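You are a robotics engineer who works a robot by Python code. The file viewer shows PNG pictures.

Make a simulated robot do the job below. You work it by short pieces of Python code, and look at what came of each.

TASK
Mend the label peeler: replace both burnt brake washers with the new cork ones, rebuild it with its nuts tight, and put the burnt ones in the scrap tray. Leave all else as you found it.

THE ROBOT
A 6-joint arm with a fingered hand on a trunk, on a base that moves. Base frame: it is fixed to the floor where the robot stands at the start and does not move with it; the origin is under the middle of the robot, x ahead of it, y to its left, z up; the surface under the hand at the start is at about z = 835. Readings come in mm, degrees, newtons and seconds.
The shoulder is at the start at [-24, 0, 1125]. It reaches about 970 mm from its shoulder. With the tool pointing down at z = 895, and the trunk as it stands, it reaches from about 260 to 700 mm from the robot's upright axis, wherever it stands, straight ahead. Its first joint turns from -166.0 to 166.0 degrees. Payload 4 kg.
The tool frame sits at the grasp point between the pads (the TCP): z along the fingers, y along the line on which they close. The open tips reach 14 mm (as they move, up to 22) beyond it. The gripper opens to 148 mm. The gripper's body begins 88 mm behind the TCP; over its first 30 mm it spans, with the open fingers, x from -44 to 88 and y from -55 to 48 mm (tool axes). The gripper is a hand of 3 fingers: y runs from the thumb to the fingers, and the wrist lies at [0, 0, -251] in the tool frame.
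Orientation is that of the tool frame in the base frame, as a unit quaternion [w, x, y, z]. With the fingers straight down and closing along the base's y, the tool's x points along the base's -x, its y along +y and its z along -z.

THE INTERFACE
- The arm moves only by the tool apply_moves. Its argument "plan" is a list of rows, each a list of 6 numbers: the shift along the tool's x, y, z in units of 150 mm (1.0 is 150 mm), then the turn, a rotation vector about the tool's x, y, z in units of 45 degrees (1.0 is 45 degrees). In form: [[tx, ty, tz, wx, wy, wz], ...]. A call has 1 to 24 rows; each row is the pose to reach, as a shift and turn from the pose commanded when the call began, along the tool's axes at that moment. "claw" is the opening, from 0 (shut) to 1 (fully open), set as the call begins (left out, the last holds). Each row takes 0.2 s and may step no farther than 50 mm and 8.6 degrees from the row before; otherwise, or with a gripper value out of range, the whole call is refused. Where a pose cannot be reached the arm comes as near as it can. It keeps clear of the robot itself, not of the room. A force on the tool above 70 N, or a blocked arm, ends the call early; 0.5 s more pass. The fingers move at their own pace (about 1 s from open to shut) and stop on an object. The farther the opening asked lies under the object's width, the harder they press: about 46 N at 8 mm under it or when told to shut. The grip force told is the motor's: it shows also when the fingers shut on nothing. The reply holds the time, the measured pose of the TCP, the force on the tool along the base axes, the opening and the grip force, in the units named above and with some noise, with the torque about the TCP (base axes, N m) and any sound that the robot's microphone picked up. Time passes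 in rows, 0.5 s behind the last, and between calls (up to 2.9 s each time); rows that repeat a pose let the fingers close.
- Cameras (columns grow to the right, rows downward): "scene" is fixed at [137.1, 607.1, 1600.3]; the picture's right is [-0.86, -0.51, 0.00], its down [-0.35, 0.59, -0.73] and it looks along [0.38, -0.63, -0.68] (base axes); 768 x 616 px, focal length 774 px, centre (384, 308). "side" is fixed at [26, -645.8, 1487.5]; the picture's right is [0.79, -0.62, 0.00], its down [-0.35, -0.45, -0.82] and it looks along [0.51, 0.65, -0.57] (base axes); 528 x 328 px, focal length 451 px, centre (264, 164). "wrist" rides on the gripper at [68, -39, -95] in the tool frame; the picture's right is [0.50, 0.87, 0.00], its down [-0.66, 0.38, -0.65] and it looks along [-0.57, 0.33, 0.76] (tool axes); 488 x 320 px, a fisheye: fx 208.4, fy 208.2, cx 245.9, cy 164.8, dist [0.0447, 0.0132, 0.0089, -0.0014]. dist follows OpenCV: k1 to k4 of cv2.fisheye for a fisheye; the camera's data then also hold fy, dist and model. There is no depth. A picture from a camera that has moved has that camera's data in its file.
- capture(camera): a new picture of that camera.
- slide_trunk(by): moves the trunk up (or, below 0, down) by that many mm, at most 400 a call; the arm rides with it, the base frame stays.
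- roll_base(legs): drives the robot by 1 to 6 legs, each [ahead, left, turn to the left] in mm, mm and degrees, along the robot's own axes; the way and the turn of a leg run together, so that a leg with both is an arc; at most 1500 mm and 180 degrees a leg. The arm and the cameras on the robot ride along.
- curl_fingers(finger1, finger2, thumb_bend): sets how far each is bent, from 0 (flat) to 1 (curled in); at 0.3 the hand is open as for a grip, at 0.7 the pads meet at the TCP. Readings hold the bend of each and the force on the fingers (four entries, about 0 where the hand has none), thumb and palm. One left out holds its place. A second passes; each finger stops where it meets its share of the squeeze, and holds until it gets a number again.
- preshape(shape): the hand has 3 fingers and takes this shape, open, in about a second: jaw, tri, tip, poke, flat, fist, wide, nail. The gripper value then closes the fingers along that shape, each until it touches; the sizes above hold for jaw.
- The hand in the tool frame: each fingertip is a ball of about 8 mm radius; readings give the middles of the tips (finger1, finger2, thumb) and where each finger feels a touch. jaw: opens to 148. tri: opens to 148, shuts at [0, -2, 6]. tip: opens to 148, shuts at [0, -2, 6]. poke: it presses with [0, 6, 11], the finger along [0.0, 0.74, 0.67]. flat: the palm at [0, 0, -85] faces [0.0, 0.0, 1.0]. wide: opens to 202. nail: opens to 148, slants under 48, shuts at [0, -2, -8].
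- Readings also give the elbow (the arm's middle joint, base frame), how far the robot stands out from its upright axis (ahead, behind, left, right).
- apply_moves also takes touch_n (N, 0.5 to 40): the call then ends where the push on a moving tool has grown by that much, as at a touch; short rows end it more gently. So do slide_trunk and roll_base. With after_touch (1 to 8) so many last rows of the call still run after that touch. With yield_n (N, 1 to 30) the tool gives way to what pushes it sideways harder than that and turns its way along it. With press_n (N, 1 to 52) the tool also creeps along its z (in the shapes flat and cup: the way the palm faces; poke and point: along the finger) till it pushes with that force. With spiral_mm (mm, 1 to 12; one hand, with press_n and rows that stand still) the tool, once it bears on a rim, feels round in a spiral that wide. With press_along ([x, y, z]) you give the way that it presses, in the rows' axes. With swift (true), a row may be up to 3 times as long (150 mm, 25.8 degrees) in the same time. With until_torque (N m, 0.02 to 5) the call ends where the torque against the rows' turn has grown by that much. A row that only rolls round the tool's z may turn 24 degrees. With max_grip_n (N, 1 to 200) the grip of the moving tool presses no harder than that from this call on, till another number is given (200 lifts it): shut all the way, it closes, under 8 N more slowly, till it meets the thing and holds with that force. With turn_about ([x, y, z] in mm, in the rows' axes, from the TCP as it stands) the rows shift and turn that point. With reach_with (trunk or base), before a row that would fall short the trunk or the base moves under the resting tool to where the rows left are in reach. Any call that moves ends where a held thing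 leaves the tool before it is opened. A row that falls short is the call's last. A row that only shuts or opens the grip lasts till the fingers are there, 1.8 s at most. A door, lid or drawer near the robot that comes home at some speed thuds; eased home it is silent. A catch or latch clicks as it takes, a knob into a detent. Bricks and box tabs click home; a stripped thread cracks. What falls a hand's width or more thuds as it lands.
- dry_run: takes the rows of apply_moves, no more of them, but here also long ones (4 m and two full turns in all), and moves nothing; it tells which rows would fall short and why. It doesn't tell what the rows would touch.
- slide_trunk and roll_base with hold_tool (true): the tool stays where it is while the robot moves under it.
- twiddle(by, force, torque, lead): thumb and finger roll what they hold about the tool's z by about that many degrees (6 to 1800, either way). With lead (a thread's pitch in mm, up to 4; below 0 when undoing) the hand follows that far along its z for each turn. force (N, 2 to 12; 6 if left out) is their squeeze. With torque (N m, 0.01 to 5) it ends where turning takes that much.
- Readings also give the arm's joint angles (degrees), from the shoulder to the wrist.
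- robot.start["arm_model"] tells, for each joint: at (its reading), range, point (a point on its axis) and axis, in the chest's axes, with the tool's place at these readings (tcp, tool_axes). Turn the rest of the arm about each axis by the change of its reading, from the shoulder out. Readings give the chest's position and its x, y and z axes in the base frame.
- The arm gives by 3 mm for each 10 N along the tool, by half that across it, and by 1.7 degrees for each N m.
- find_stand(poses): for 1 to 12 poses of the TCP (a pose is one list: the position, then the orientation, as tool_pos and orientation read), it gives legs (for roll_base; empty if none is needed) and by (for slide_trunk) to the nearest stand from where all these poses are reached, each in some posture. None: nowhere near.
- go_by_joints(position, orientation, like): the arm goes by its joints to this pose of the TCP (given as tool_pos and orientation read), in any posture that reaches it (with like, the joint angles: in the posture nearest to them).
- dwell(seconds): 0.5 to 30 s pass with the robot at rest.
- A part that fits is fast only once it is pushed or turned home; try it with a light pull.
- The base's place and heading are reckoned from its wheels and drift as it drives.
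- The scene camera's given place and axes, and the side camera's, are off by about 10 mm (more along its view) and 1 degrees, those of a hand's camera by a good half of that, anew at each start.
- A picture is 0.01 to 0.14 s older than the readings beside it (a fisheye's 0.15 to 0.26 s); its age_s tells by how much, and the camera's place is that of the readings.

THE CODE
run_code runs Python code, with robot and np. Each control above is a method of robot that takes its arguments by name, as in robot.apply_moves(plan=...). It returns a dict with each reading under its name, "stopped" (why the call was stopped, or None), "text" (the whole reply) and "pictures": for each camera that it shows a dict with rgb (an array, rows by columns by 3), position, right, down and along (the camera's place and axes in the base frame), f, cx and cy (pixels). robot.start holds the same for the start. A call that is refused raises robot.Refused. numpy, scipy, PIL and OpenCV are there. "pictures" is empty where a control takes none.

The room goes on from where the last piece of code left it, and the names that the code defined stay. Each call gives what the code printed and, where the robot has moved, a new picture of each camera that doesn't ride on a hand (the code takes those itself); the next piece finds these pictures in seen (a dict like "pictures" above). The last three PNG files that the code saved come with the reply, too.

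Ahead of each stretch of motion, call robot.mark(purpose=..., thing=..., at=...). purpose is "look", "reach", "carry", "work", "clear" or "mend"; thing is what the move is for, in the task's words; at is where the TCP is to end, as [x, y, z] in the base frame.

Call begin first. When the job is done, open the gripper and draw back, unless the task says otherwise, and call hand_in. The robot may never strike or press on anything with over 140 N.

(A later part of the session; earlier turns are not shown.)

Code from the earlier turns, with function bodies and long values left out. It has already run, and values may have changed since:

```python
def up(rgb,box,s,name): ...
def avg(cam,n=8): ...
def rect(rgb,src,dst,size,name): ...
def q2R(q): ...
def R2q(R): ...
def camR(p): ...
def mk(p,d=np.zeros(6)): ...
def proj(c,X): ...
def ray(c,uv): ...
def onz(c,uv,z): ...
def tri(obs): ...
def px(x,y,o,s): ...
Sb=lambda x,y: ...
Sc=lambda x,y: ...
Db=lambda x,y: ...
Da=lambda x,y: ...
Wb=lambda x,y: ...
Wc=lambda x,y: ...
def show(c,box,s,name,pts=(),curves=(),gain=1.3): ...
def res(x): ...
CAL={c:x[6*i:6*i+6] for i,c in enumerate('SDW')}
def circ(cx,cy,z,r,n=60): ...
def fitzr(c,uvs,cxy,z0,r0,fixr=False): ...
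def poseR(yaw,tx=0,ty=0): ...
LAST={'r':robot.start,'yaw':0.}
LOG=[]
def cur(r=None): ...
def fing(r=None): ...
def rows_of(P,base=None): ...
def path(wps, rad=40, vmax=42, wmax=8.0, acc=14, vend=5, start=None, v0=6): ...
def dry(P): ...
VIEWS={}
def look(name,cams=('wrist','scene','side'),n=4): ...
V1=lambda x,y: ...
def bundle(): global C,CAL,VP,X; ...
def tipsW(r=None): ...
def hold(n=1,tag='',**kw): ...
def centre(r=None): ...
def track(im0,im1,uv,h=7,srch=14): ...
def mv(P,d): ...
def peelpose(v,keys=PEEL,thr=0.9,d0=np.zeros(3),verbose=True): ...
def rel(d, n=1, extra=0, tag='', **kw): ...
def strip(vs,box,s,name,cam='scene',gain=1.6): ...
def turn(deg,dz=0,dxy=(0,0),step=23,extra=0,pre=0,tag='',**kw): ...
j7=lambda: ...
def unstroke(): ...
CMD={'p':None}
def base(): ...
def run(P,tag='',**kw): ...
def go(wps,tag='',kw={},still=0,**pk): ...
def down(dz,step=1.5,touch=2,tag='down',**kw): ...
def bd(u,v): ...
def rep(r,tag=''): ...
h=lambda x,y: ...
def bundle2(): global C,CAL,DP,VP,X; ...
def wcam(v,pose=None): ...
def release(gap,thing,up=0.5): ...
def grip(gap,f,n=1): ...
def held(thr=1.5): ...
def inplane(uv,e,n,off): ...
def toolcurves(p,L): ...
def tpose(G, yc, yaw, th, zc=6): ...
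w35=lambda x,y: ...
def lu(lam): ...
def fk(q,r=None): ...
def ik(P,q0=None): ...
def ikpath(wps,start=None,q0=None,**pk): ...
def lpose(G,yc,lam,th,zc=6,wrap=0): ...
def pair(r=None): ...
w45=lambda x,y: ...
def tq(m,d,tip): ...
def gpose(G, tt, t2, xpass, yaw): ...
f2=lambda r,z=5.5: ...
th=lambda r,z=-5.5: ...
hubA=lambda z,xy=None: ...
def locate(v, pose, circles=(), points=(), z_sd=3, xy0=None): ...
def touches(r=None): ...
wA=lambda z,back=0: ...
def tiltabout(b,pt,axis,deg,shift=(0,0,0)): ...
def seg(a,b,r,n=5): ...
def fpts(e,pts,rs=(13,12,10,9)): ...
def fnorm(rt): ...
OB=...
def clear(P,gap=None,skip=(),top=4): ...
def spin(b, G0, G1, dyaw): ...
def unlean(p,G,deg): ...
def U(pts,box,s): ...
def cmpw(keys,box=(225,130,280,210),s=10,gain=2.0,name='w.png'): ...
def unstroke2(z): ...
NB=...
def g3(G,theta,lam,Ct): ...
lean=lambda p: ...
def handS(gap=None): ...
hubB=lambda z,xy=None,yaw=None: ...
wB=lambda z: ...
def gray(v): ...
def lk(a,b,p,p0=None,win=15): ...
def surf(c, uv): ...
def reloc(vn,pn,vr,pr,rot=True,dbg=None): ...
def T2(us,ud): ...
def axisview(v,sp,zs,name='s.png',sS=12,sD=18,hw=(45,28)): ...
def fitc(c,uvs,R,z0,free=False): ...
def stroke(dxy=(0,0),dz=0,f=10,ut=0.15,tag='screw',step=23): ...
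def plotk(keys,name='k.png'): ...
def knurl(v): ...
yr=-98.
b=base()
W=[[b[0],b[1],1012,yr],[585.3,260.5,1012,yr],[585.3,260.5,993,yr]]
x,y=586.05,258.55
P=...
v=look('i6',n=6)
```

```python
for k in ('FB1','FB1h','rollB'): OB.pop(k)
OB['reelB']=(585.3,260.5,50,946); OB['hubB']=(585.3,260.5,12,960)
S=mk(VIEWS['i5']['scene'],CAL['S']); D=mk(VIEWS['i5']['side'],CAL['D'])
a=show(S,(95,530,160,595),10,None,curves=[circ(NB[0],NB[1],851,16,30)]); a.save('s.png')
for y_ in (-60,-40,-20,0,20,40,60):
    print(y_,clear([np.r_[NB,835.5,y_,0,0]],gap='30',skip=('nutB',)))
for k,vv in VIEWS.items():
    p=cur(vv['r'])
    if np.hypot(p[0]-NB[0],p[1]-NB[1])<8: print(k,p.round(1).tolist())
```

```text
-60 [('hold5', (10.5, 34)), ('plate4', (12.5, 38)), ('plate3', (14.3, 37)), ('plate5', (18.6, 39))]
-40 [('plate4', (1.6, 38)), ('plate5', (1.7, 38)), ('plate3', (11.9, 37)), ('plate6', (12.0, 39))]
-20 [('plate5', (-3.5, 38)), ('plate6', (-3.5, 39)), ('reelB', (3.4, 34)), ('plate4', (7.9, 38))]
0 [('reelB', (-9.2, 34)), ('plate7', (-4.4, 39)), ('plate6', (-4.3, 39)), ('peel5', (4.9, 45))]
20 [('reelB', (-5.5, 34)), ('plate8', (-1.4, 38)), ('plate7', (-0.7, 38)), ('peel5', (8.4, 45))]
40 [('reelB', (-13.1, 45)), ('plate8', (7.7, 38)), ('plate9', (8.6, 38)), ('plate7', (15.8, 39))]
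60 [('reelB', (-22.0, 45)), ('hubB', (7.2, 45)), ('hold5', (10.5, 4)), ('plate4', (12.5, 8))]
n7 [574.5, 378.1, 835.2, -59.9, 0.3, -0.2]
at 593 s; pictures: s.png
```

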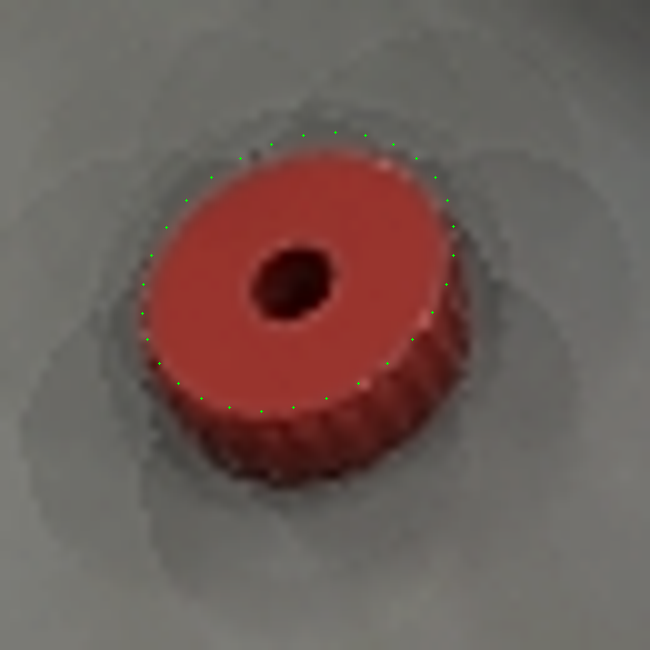

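```python
yn=-62.
CMD['p']=None; b=base(); b[4:]=[-0.1,0.3]; CMD['p']=b
robot.mark(purpose='clear',thing='upper flange of the labels reel',at=[b[0],b[1],1003])
run([b+[0,0,1,0,0,0]],'open',claw=42/148,max_grip_n=9)
b=base(); NB=np.array([573.2,378.5])
W=[[b[0],b[1],1003,yr+8],[NB[0],NB[1],1003,yn],[NB[0],NB[1],866,yn]]
P=path(W,start=b,rad=[15,35,0]); print(len(P),clear(P[3:],gap='30',skip=('nutB',)),clear([np.r_[NB,835.5,yn,0,0]],gap='30',skip=('nutB',),top=6))
robot.mark(purpose='reach',thing='nut of the labels reel',at=[NB[0],NB[1],836])
r=run(list(P)+[P[-1]],'to nut B'); fing()
v=look('j0'); c=wcam(v,CMD['p'])
show(c,(190,80,310,200),8,'w.png',curves=[circ(NB[0],NB[1],850.5,16),circ(NB[0],NB[1],850.5,4.2,20),circ(NB[0],NB[1],835,16,40)],gain=1.5)
```

```text
open t 593.5 pose [586.6, 259.1, 945.9, -98.1, -0.1, 0.3] F [0.7, 0.4, -0.3] T [-0.02, 0.0, -0.02] gap 23.3 grip 0.0 stop None 
11 [('peel5', (26.9, 34)), ('hold5', (26.9, 38)), ('reelB', (28.4, 61)), ('plate4', (28.6, 39))] [('hold5', (10.8, 34)), ('plate4', (14.3, 38)), ('plate3', (15.5, 37)), ('plate9', (20.5, 23)), ('plate5', (20.7, 39)), ('reelB', (20.8, 61))]
to nut B t 596.2 pose [573.9, 381.3, 863.2, -62.1, -0.2, -0.3] F [-0.5, -0.8, 0.0] T [0.03, 0.02, 0.01] gap 41.0 grip 0.0 stop None 
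   bend [0.63, 0.63, 0.52] ff [0.0, 0.0, 0.0, 0.0, 0.1, 0.1] tips [[25.1, 13.7, -8.2], [-24.7, 13.3, -8.0], [-0.2, -29.4, -7.9]] j [-32.7, 67.5, 0.0, 35.5, -4.7, 70.5, 6.1]
at 596 s; pictures: scene, side, w.png
```

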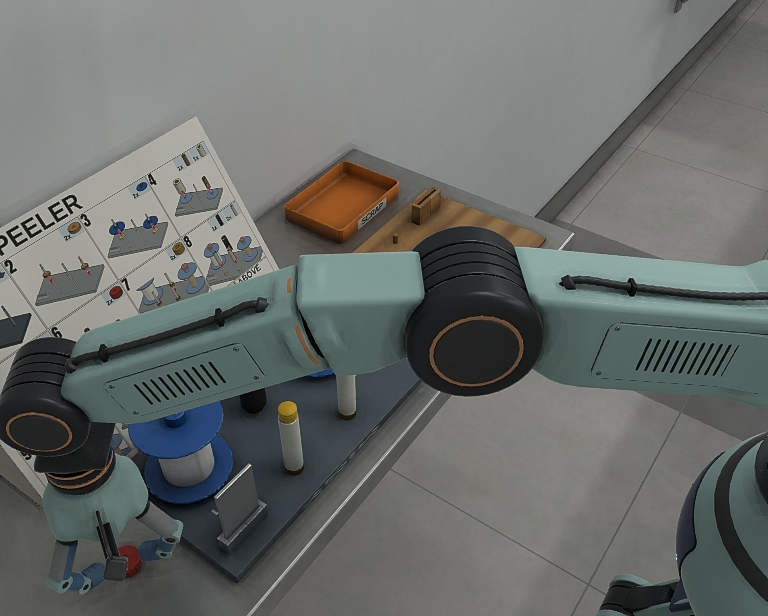

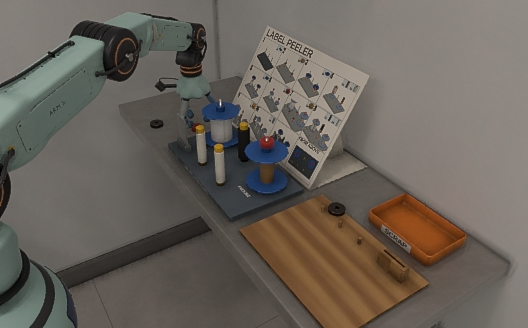

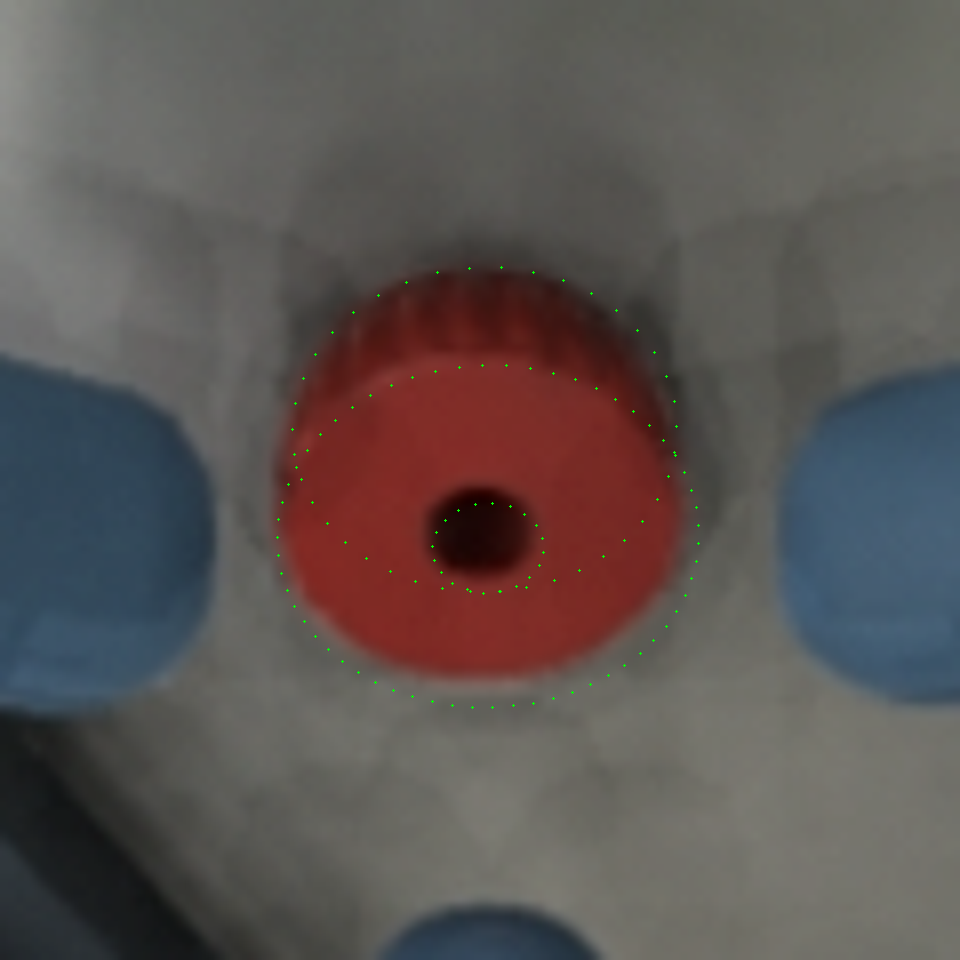

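```python
x,y=NB[0]-0.8,NB[1]-0.15
P=[[x,y,z,yn,0,0] for z in [861,856,851,846,842,839.5,838,836.5,835,833.5]]
r=run(P,'down',touch_n=2.0); touches()
if r['tool_pos'][2]<839:
    r=grip(17,10); touches()
    if held(2.0):
        robot.mark(purpose='carry',thing='nut of the labels reel',at=[585.3,260.5,963])
        b=base(); y1=12.
        W=[[b[0],b[1],955,yn],[b[0],b[1],1000,yn+14],[585.5,260.3,1000,y1],[585.5,260.3,986,y1]]
        P=path(W,start=b,rad=[5,25,10,0],vmax=34,acc=10); print(len(P),clear(P[1:-5],gap='22',skip=('nutB',)))
        r=run(list(P)+[P[-1]],'carry'); fing(); touches(); print(centre())
        v=look('j1',n=8); axisview(v,(585.3,260.5),(940,1010),sS=12,sD=18,hw=(32,18)); cmpw(['j1'],box=(200,100,310,230),s=7,gain=1.6)
```

```text
down t 598.6 pose [573.1, 377.8, 836.0, -62.1, -0.2, -0.3] F [-0.1, -0.3, 0.0] T [-0.02, 0.01, 0.0] gap 41.2 grip 0.0 stop stopped in row 9: the force on the tool changed by as much as was asked; the commanded pose now lies on the row's line, as far along as the tool got {'stopped in row 9': "the force on the tool changed by as much as was asked; the commanded pose now lies on the row's line, as far along as the tool got"}
grip t 599.6 pose [573.0, 377.8, 835.7, -62.1, -0.2, -0.3] F [-0.3, 0.8, -0.7] T [0.01, 0.02, 0.03] gap 28.9 grip 10.4 stop None {'mean force': [0.15, -0.02, 0.28]}
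   bend [0.69, 0.69, 0.56] ff [6.3, 6.1, 0.0, 0.0, 5.4, 0.0] tips [[17.4, 9.4, -10.1], [-17.9, 9.9, -9.7], [-0.6, -20.9, -10.2]] j [-32.4, 69.4, 0.0, 36.2, -4.7, 67.8, 6.1]
   centre [572.67 377.24 845.7   20.38]
    f1 touch world [574.2 393.3 845.9] rel tip [ 1.1 -4.3  0.1]
    f2 touch world [584.5 369.6 846.5] rel tip [-5.6  2.9  1. ]
    th touch world [559.3 370.6 845.6] rel tip [ 4.5  3.1 -0.3]
17 [('spB', (24.2, 43)), ('reelB', (27.8, 61)), ('plate4', (30.8, 39)), ('peel5', (31.6, 34))]
carry t 603.6 pose [586.1, 260.7, 985.8, 12.3, 0.1, 0.2] F [-0.3, 0.7, 0.3] T [-0.04, -0.03, 0.01] gap 28.8 grip 9.6 stop None 
   bend [0.69, 0.69, 0.56] ff [6.0, 5.8, 0.0, 0.1, 6.4, 0.0] tips [[17.4, 9.4, -10.1], [-18.1, 10.8, -8.5], [-0.6, -20.9, -10.2]] j [-23.8, 47.0, 0.0, 55.4, -3.1, 70.8, -77.6]
    f1 touch world [571.4 264.7 996. ] rel tip [ 4.3 -1.4 -0. ]
    f2 touch world [597.5 270.2 994.6] rel tip [-4.1 -4.9  0.3]
    th touch world [589.9 246.4 996.3] rel tip [-1.3  6.1  0.3]
[586.95 260.54 995.4   20.59]
box [137, 360, 201, 432] s 12
box [201, 76, 237, 117] s 18
(768, 864)
at 604 s; pictures: scene, side, s.png, w.png
```

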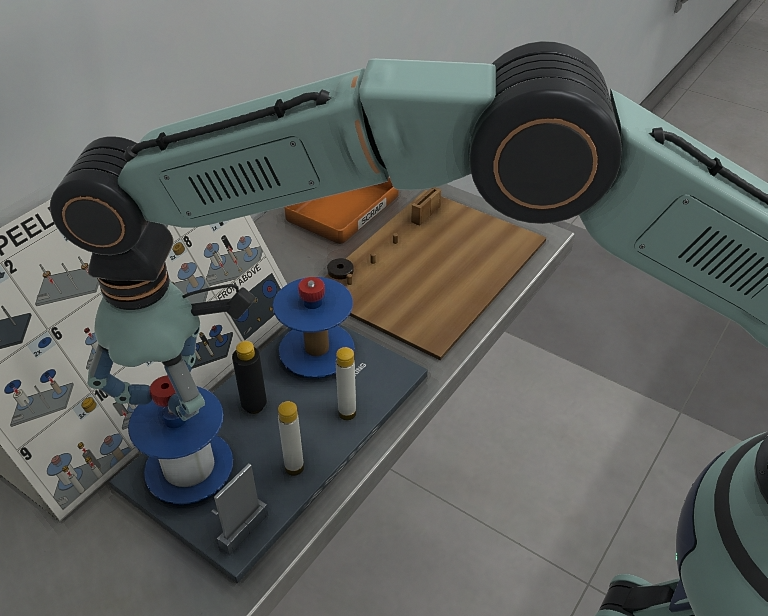

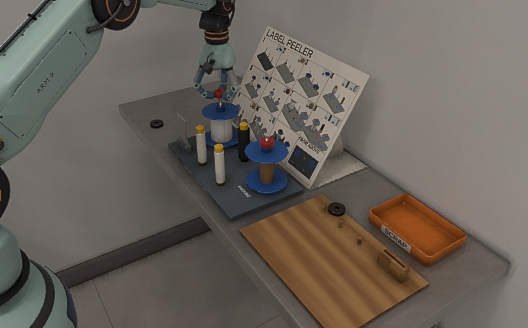

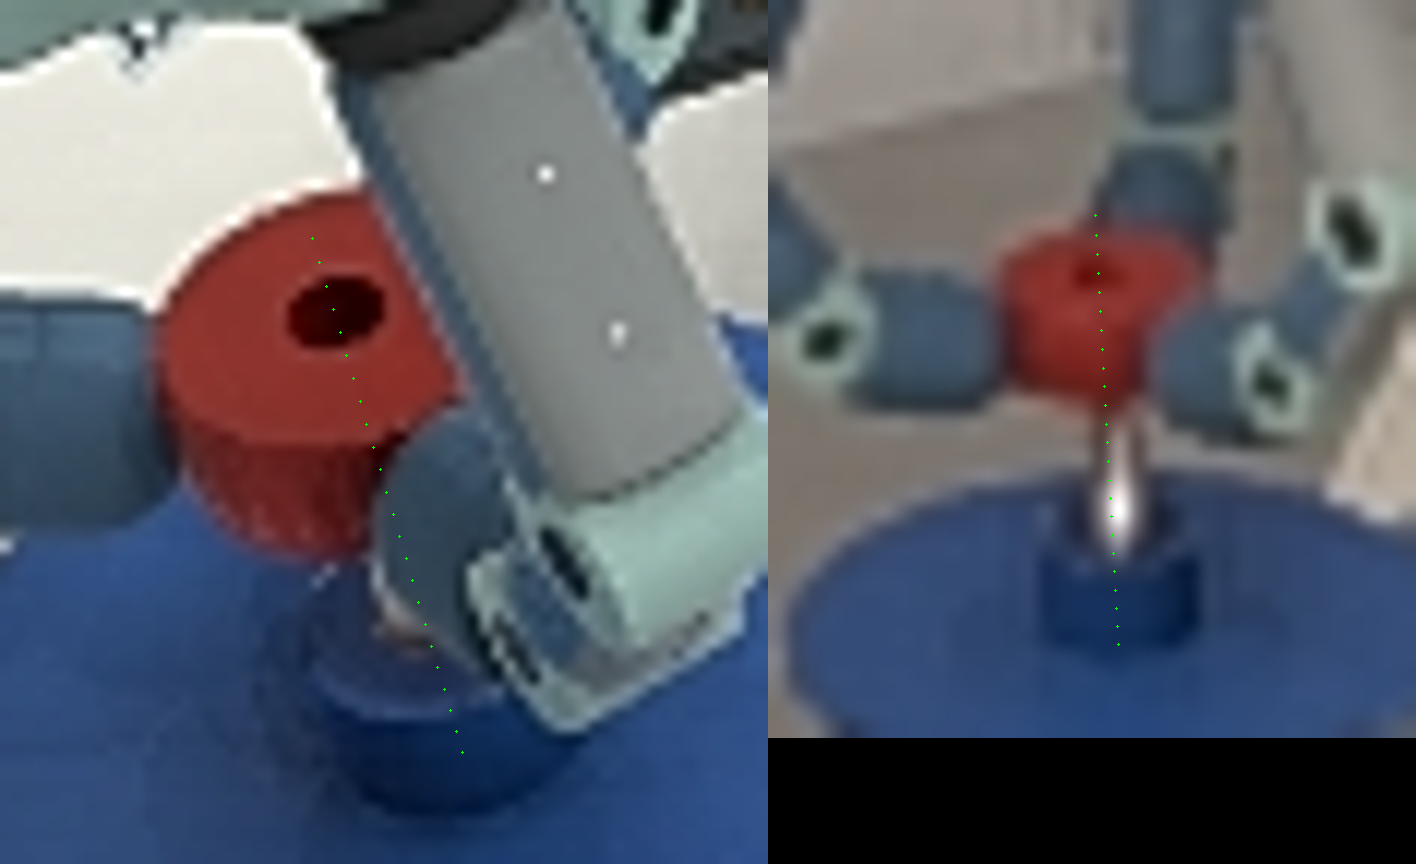

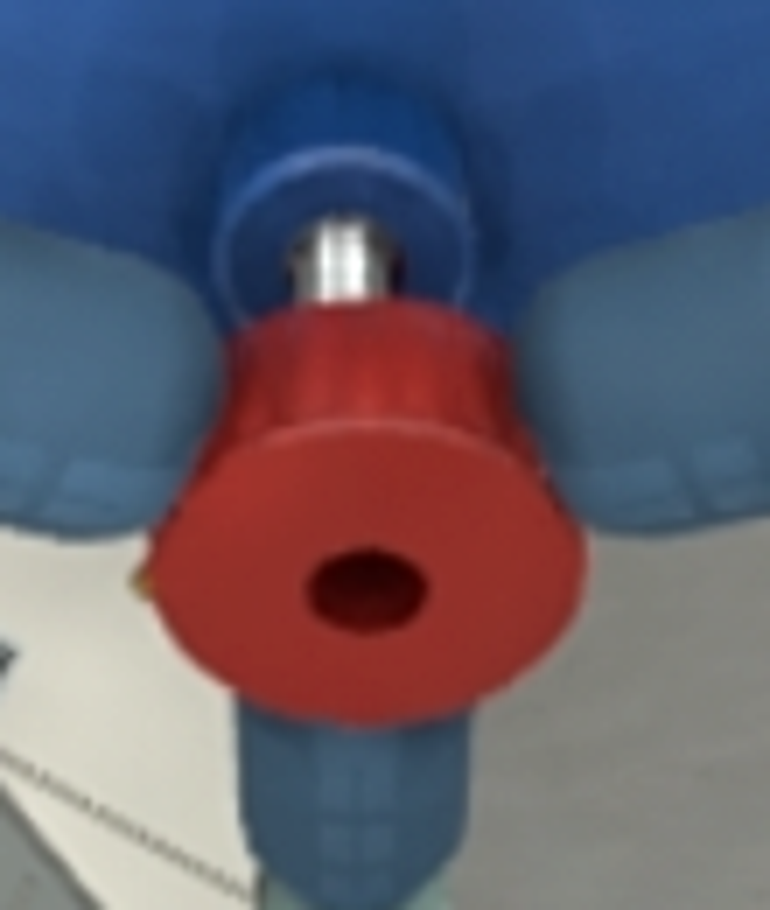

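```python
x,y=586.3,259.2
P=[[x,y,z,12,0,0] for z in [984,981,979,977,975,973,971,969,967,965.5,964,962.5,961,959.5]]
r=run(P,'nut on',touch_n=3); fing()
v=look('j2',cams=('wrist',),n=4)
if r['tool_pos'][2]<966:
    robot.mark(purpose='work',thing='nut of the labels reel',at=[585.3,260.5,958])
    F=np.array(r['contact_force'][:2])
    r=turn(-(166-j7()),dxy=np.clip(F*0.2,-0.5,0.5),press_n=2,until_torque=0.15,tag='screw1'); fing(); CMD['p']=None; print(centre())
look('j3',cams=('wrist',),n=4); cmpw(['j2','j3'],box=(215,120,290,215),s=8,gain=1.6)
```

```text
nut on t 607.0 pose [587.0, 260.6, 962.6, 12.2, 0.1, 0.2] F [-0.2, -0.4, 0.6] T [-0.01, 0.02, 0.01] gap 28.9 grip 9.5 stop stopped in row 14: the force on the tool changed by as much as was asked; the commanded pose now lies on the row's line, as far along as the tool got {'stopped in row 14': "the force on the tool changed by as much as was asked; the commanded pose now lies on the row's line, as far along as the tool got"}
   bend [0.69, 0.7, 0.56] ff [6.0, 6.8, 0.0, 0.0, 6.9, 0.0] tips [[18.4, 9.9, -10.4], [-17.0, 9.4, -10.2], [-0.6, -20.9, -10.2]] j [-23.6, 48.3, 0.0, 56.5, -3.1, 68.3, -77.7]
screw1 t 609.9 pose [586.7, 260.6, 962.1, -231.8, 0.0, 0.0] F [-2.8, -0.4, 2.8] T [-0.01, -0.01, 0.04] gap 28.0 grip 9.6 stop None 
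   bend [0.69, 0.69, 0.56] ff [6.4, 7.5, 0.0, 0.0, 5.3, 0.0] tips [[18.5, 9.8, -8.7], [-17.4, 9.3, -9.9], [-0.6, -20.9, -10.2]] j [-23.6, 48.2, 0.0, 56.9, -3.3, 67.8, 166.5]
[587.45 260.31 971.7   20.53]
at 610 s; pictures: scene, side, w.png
```

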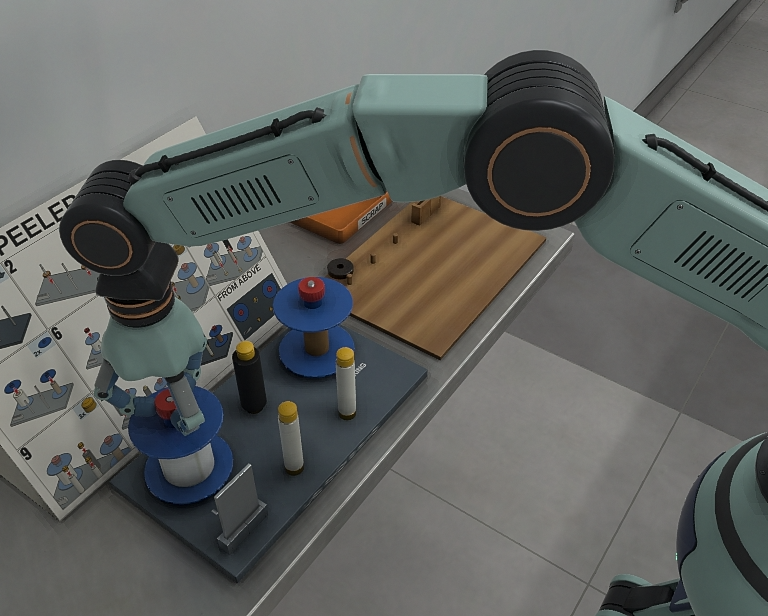

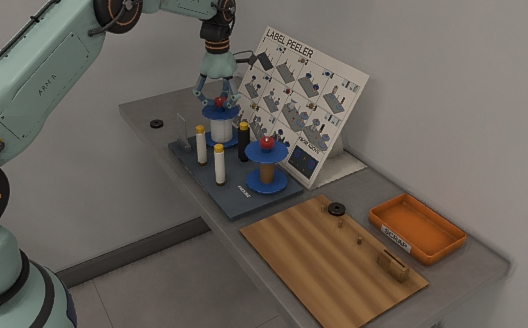

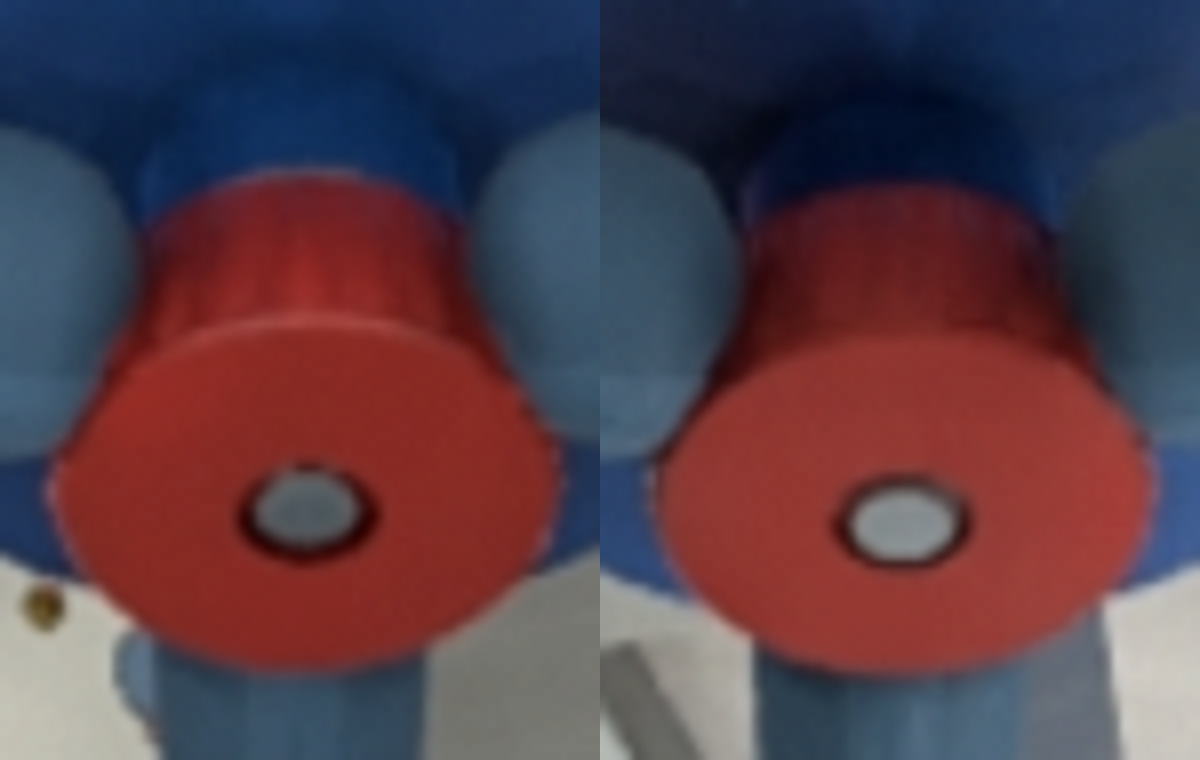

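```python
for i in range(3):
    F=np.array(LAST['r']['contact_force'][:2])
    r=stroke(dxy=np.clip(F*0.2,-0.6,0.6),dz=0.7,ut=0.13); look('j%d'%(4+i),cams=('wrist',),n=4)
    if r['stopped']: break
cmpw(['j4','j%d'%(4+i),'n1'],box=(215,120,290,215),s=7,gain=1.6)
```

```text
back t 614.7 pose [587.4, 259.0, 963.3, 101.1, -0.2, 0.1] F [-0.4, 0.5, -0.3] T [0.02, 0.04, 0.0] gap 35.5 grip 0.0 stop None 
grip t 615.9 pose [587.0, 259.2, 962.8, 100.7, -0.3, 0.1] F [-0.6, 0.0, 0.5] T [0.0, -0.01, -0.01] gap 27.9 grip 7.3 stop None {'mean force': [-0.44, 0.11, 0.3]}
   bend [0.69, 0.68, 0.56] ff [5.0, 5.5, 0.0, 0.1, 3.5, 0.0] tips [[18.0, 10.0, -8.5], [-18.2, 10.5, -9.3], [-0.6, -21.6, -9.9]] j [-23.6, 48.4, 0.0, 56.6, -3.4, 68.3, -166.1]
screw t 619.6 pose [585.3, 258.5, 961.7, -231.5, -0.1, 0.0] F [0.2, 0.0, 0.6] T [0.02, -0.01, 0.05] gap 28.1 grip 6.4 stop None 
   bend [0.7, 0.68, 0.56] ff [5.5, 6.6, 0.1, 0.0, 5.0, 0.1] tips [[17.5, 9.8, -9.4], [-18.8, 10.3, -9.2], [-0.6, -21.6, -9.9]] j [-23.6, 48.3, 0.0, 57.1, -3.3, 67.7, 166.2]
   centre [585.26 259.5  971.2   21.03] sink 1.1
back t 624.1 pose [584.9, 259.4, 960.4, 101.1, 0.1, 0.1] F [-0.2, 0.6, 0.3] T [0.02, 0.0, 0.01] gap 35.7 grip 0.0 stop None 
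grip t 625.0 pose [586.0, 259.2, 959.9, 101.0, 0.1, 0.2] F [-0.8, 0.6, 0.1] T [-0.01, 0.01, -0.03] gap 27.3 grip 9.6 stop None {'mean force': [0.02, -0.2, -0.05]}
   bend [0.69, 0.69, 0.56] ff [6.9, 7.0, 0.1, 0.0, 6.0, 0.0] tips [[16.9, 10.2, -8.9], [-18.0, 10.1, -9.5], [0.4, -21.0, -8.9]] j [-23.5, 48.2, 0.0, 57.2, -3.1, 67.7, -166.4]
screw t 628.7 pose [585.2, 258.2, 958.7, -231.8, 0.0, 0.0] F [-0.3, 0.8, 0.9] T [0.0, -0.02, 0.04] gap 26.8 grip 10.0 stop None 
   bend [0.7, 0.69, 0.56] ff [7.3, 8.1, 0.0, 0.1, 8.2, 0.0] tips [[16.9, 10.2, -8.9], [-17.8, 8.2, -9.4], [0.4, -21.0, -8.9]] j [-23.6, 48.2, 0.0, 57.6, -3.3, 67.2, 166.3]
   centre [585.99 258.65 967.77  20.11] sink 1.2
back t 633.2 pose [586.6, 257.4, 958.9, 101.0, -0.0, 0.2] F [0.4, -0.1, -0.6] T [-0.01, 0.03, 0.01] gap 36.9 grip 0.1 stop None 
grip t 634.1 pose [586.2, 257.4, 958.8, 100.7, -0.0, 0.2] F [-1.1, 0.7, -0.8] T [-0.03, 0.01, 0.05] gap 28.9 grip 10.4 stop None {'mean force': [-0.49, -0.01, 0.25]}
   bend [0.68, 0.68, 0.55] ff [2.1, 2.8, 0.0, 0.1, 0.8, 0.0] tips [[17.5, 11.0, -9.2], [-19.4, 11.3, -8.2], [0.1, -22.2, -9.2]] j [-23.6, 48.4, 0.0, 57.1, -3.3, 67.7, -166.2]
screw t 637.8 pose [586.4, 259.0, 957.6, -231.2, 0.4, 0.2] F [0.6, -0.4, 1.1] T [0.0, -0.01, 0.01] gap 27.7 grip 7.3 stop None 
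   bend [0.69, 0.69, 0.55] ff [5.7, 6.6, 0.0, 0.0, 5.1, 0.0] tips [[17.6, 10.3, -8.7], [-17.8, 10.3, -9.2], [-0.3, -20.8, -9.4]] j [-23.5, 48.4, 0.0, 57.4, -2.9, 67.2, 165.7]
   centre [586.54 259.16 966.7   20.59] sink 1.2
at 638 s; pictures: scene, side, w.png
```

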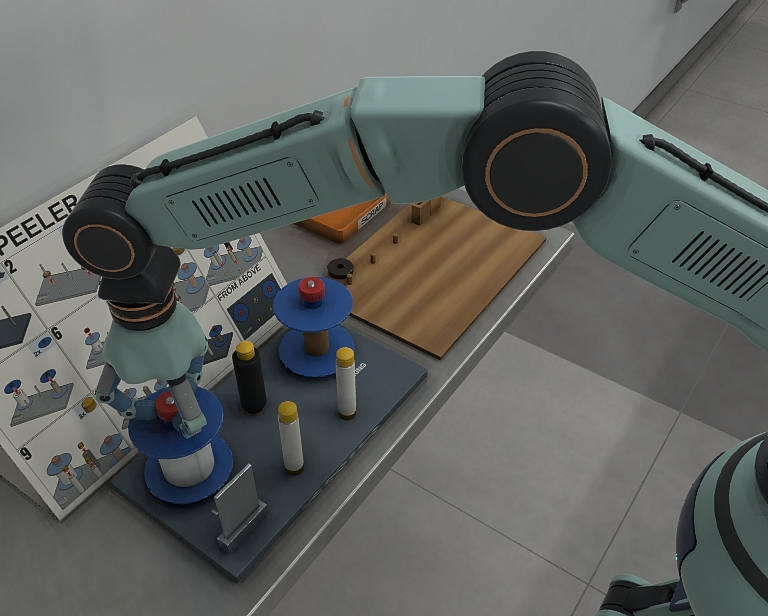

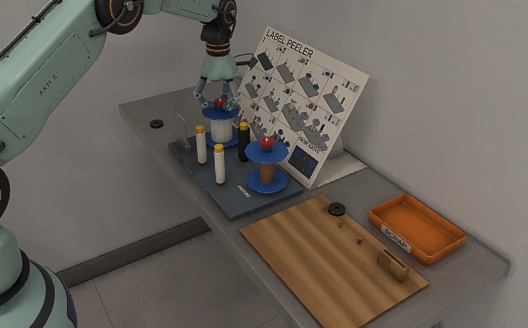

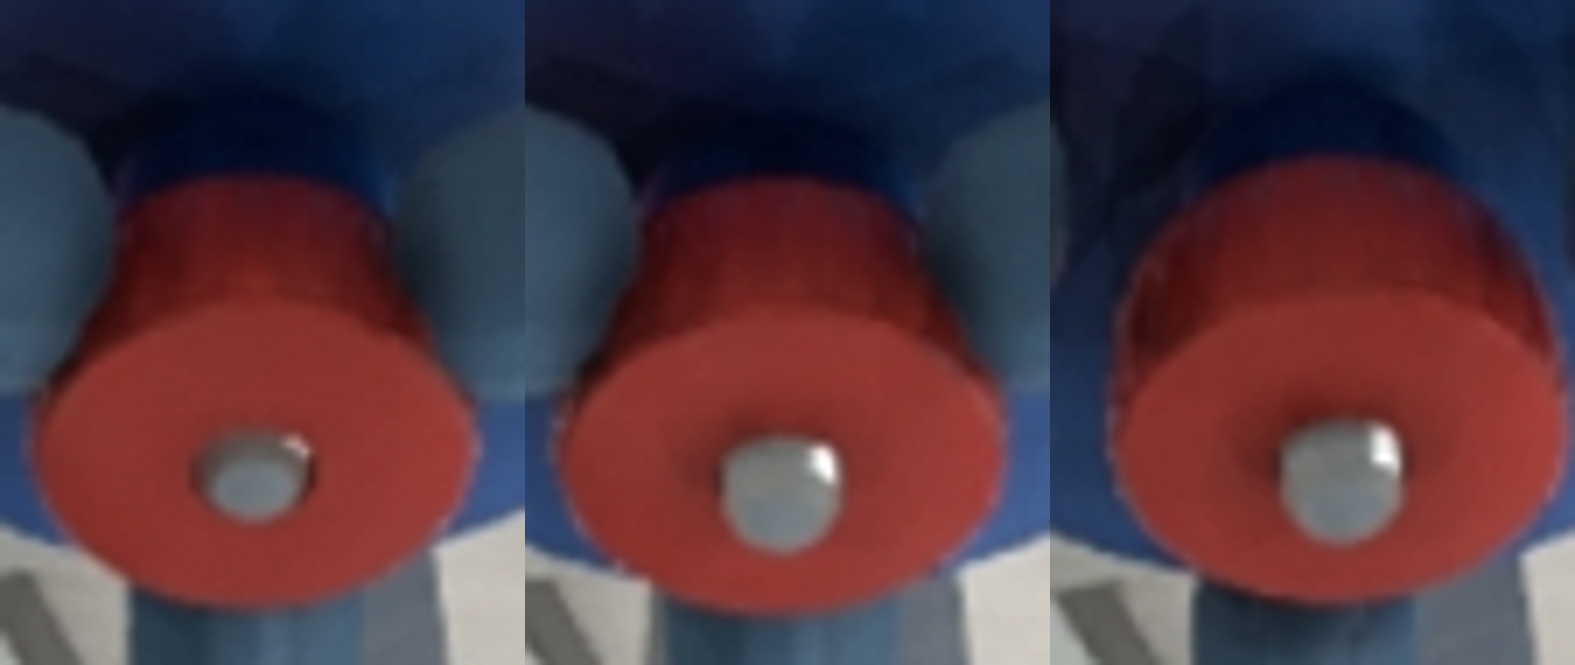

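```python
r=stroke(dxy=(0,0.3),dz=0.3,ut=0.12,f=14,step=15)
look('j7',cams=('wrist',),n=8)
if r['stopped'] and j7()<140:
    r=turn(-16,step=2.0,until_torque=0.2,tag='snug'); fing(); CMD['p']=None; print(r['text'].split('chest axes')[1][70:])
look('j8',n=8); cmpw(['j7','j8','n1'],box=(215,120,290,215),s=7,gain=1.6); plotk(['j7','j8'])
```

```text
back t 642.2 pose [585.4, 258.9, 956.8, 100.5, -0.3, 0.2] F [-0.2, 0.2, -0.5] T [-0.01, -0.02, 0.0] gap 36.6 grip 0.0 stop None 
grip t 643.1 pose [585.1, 257.2, 956.6, 100.4, -0.1, 0.2] F [-1.7, -0.8, 1.1] T [0.0, -0.01, 0.05] gap 29.1 grip 13.6 stop None {'mean force': [-0.54, -0.52, 0.18]}
   bend [0.69, 0.67, 0.55] ff [2.3, 1.1, 0.1, 0.1, 0.2, 0.0] tips [[16.8, 10.0, -8.0], [-20.2, 11.2, -8.5], [0.5, -22.9, -9.8]] j [-23.5, 48.6, 0.0, 57.2, -3.3, 67.5, -165.7]
screw t 647.6 pose [586.8, 259.4, 954.8, -154.1, -0.1, -0.0] F [2.1, 0.8, 0.4] T [0.0, -0.01, 0.05] gap 27.0 grip 14.2 stop stopped in row 19: the torque grew by the amount asked; the commanded pose is now the measured one {'stopped in row 19': 'the torque grew by the amount asked; the commanded pose is now the measured one'}
   bend [0.7, 0.69, 0.56] ff [11.3, 11.9, 0.1, 0.0, 10.3, 0.0] tips [[16.1, 10.0, -8.9], [-18.5, 10.4, -8.9], [-0.1, -20.8, -8.6]] j [-23.6, 48.8, 0.0, 57.0, -3.3, 67.3, 88.7]
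   centre [585.39 259.29 963.6   20.34] sink 1.8
snug t 651.3 pose [586.8, 259.2, 954.9, -169.8, -0.1, 0.1] F [1.4, -0.1, 0.8] T [0.02, 0.0, 0.23] gap 26.7 grip 13.8 stop None 
   bend [0.7, 0.69, 0.56] ff [11.5, 11.6, 0.1, 0.0, 10.3, 0.0] tips [[17.4, 10.1, -9.6], [-18.5, 10.4, -8.9], [-0.1, -20.8, -8.6]] j [-23.6, 48.9, 0.0, 56.9, -3.4, 67.4, 104.5]

j7 [0.63 0.02] [(16, 0.33, -8.8), (18, 0.31, -7.6), (20, 0.24, -6.5), (24, 0.08, -2.0), (28, 0.18, 0.6)]
j8 [0.75 0.01] [(16, 0.33, -8.3), (18, 0.35, -6.6), (20, 0.32, -5.4), (24, 0.07, -2.1), (28, 0.25, 2.6)]
at 651 s; pictures: scene, side, w.png, k.png
```

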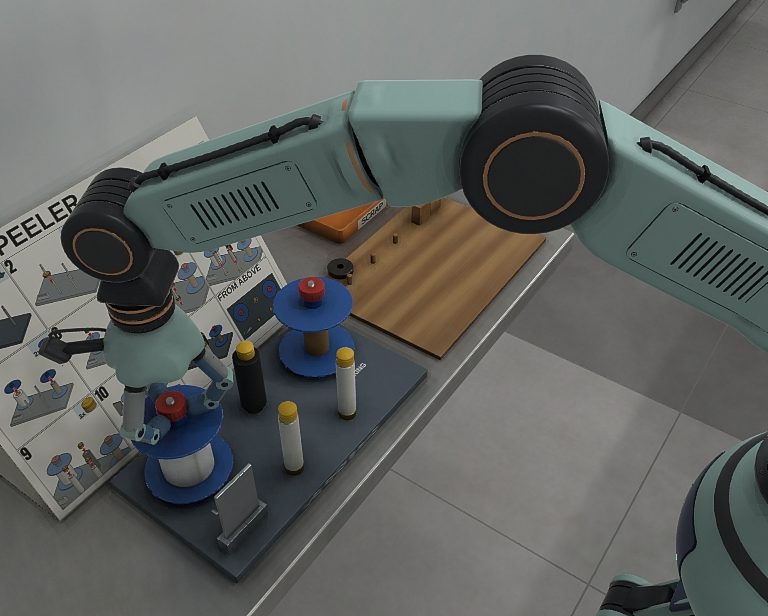

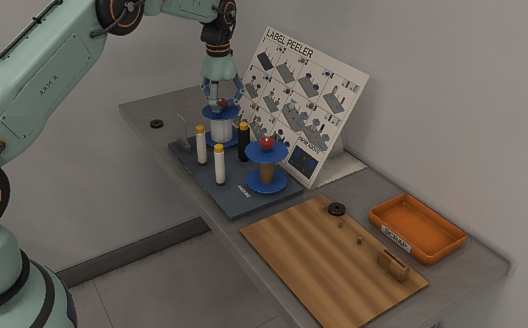

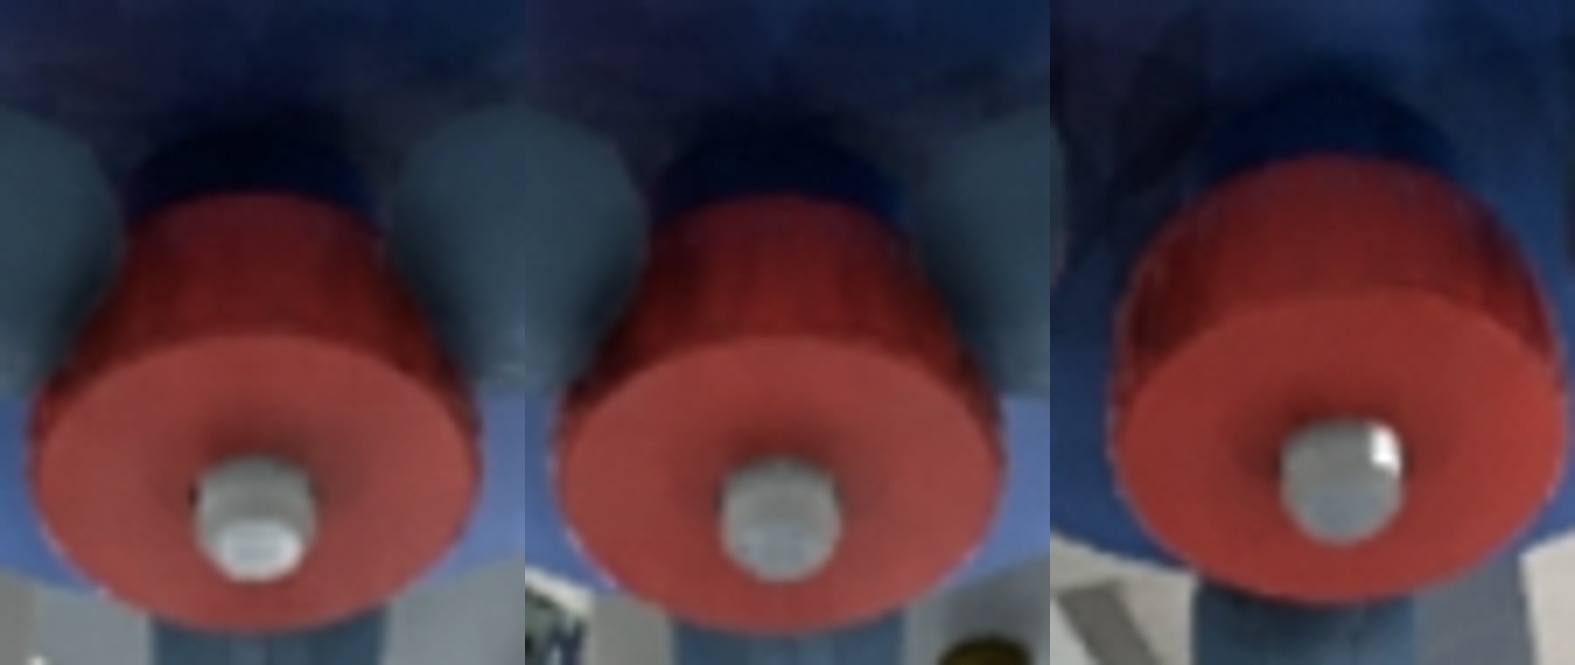

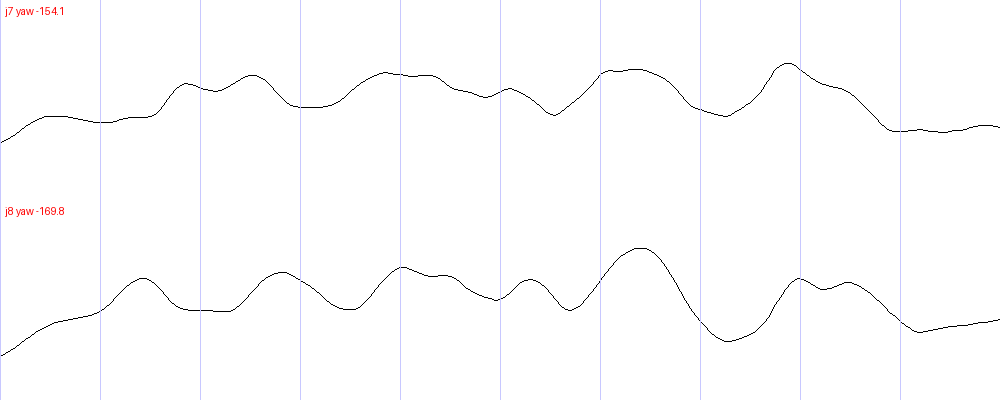

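```python
print([ (i,LOG[i]['finger forces']) for i in (11,16,17,103,104)])
r=turn(-7,step=1.4,pre=2,until_torque=0.15,max_grip_n=22,tag='nip'); fing(); CMD['p']=None; print(r['text'].split('chest axes')[1][70:])
look('j9',cams=('wrist',),n=10); cmpw(['j8','j9'],box=(215,120,290,215),s=9,gain=2.4); plotk(['j8','j9'])
```

```text
[(11, [0.0, 0.0, 0.0, 0.1, 0.0, 0.1]), (16, [7.0, 6.8, 0.0, 0.0, 6.8, 0.0]), (17, [7.5, 7.3, 0.1, 0.0, 5.8, 0.0]), (103, [8.2, 8.4, 0.2, 0.0, 6.2, 0.0]), (104, [2.0, 2.1, 0.0, 0.1, 2.8, 0.0])]
nip t 653.7 pose [587.0, 259.2, 954.9, -176.8, -0.3, 0.2] F [-0.3, 0.8, -0.2] T [0.06, 0.01, 0.22] gap 25.9 grip 22.0 stop None 
   bend [0.7, 0.69, 0.56] ff [17.0, 18.3, 0.1, 0.1, 16.2, 0.1] tips [[15.5, 9.8, -9.6], [-18.2, 10.8, -10.2], [0.6, -19.8, -10.1]] j [-23.6, 49.0, 0.0, 56.8, -3.5, 67.6, 111.6]
2]]
j8 [0.75 0.01] [(16, 0.33, -8.3), (18, 0.35, -6.6), (20, 0.32, -5.4), (24, 0.07, -2.1), (28, 0.25, 2.6)]
j9 [1.3  0.32] [(16, 0.37, -8.9), (18, 0.38, -7.0), (20, 0.34, -5.5), (24, 0.14, -2.3), (28, 0.21, 1.6)]
at 654 s; pictures: scene, side, w.png, k.png
```

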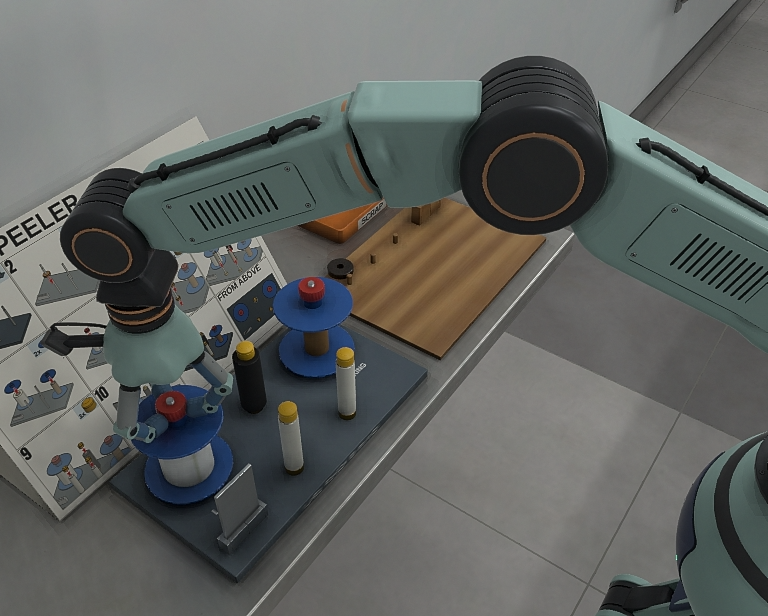

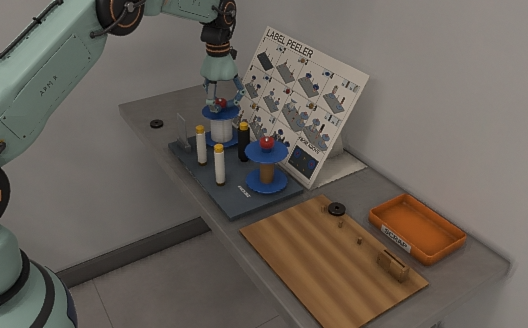

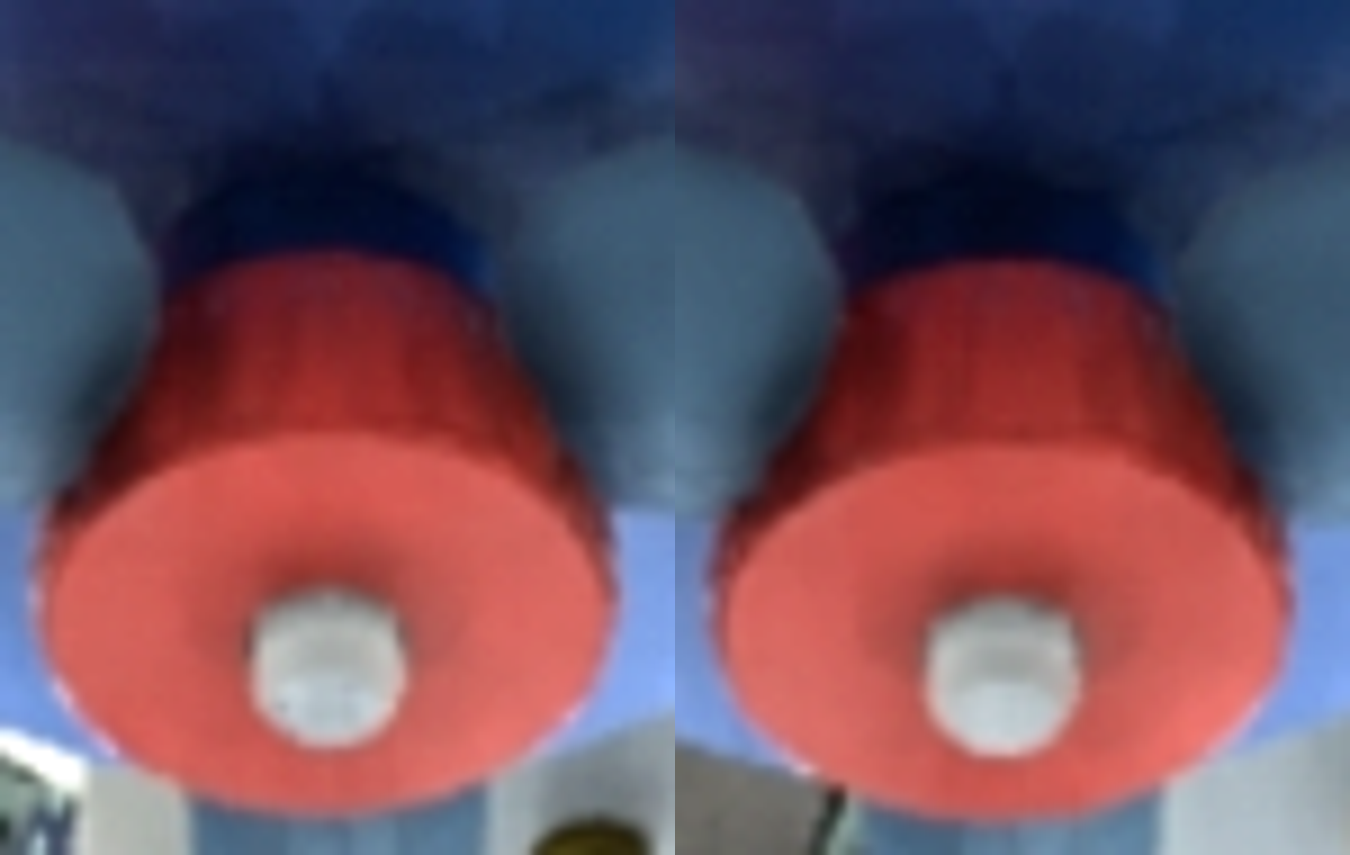

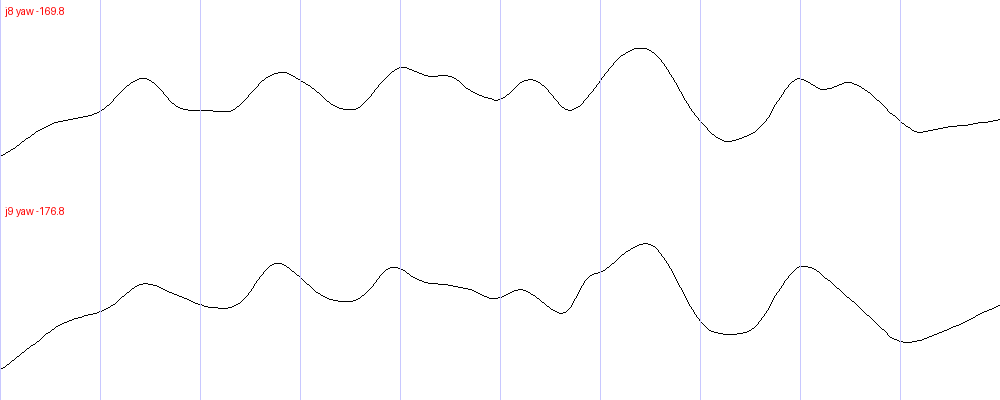

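```python
def tq(n=3):
    T=[robot.dwell(seconds=0.5)['torque'][2] for _ in range(n)]; print('   torque at rest',T,round(float(np.mean(T)),3)); return np.mean(T)
t0=tq(3)
r=turn(-15,step=1.5,until_torque=0.13,tag='nip'); fing(); CMD['p']=None; print(r['text'].split('chest axes')[1][70:])
t1=tq(3)
look('j10',cams=('wrist',),n=10); plotk(['j9','j10'])
```

```text
torque at rest [0.23, 0.2, 0.18] 0.203
nip t 658.8 pose [586.6, 259.0, 954.7, -191.5, -0.3, 0.3] F [2.4, 0.6, -0.6] T [-0.01, -0.04, 0.28] gap 26.3 grip 22.3 stop None 
   bend [0.7, 0.69, 0.56] ff [19.9, 16.7, 0.0, 0.0, 17.8, 0.0] tips [[15.5, 9.8, -9.6], [-17.3, 11.0, -9.6], [0.6, -19.8, -10.1]] j [-23.6, 48.9, 0.0, 56.9, -3.5, 67.5, 126.4]
2]]
   torque at rest [0.28, 0.31, 0.28] 0.29
j9 [1.3  0.32] [(16, 0.37, -8.9), (18, 0.38, -7.0), (20, 0.34, -5.5), (24, 0.14, -2.3), (28, 0.21, 1.6)]
j10 [0.83 0.22] [(16, 0.19, -5.9), (18, 0.24, -4.5), (20, 0.25, -3.6), (24, 0.09, -1.8), (28, 0.15, 3.4)]
at 660 s; pictures: scene, side, k.png
```

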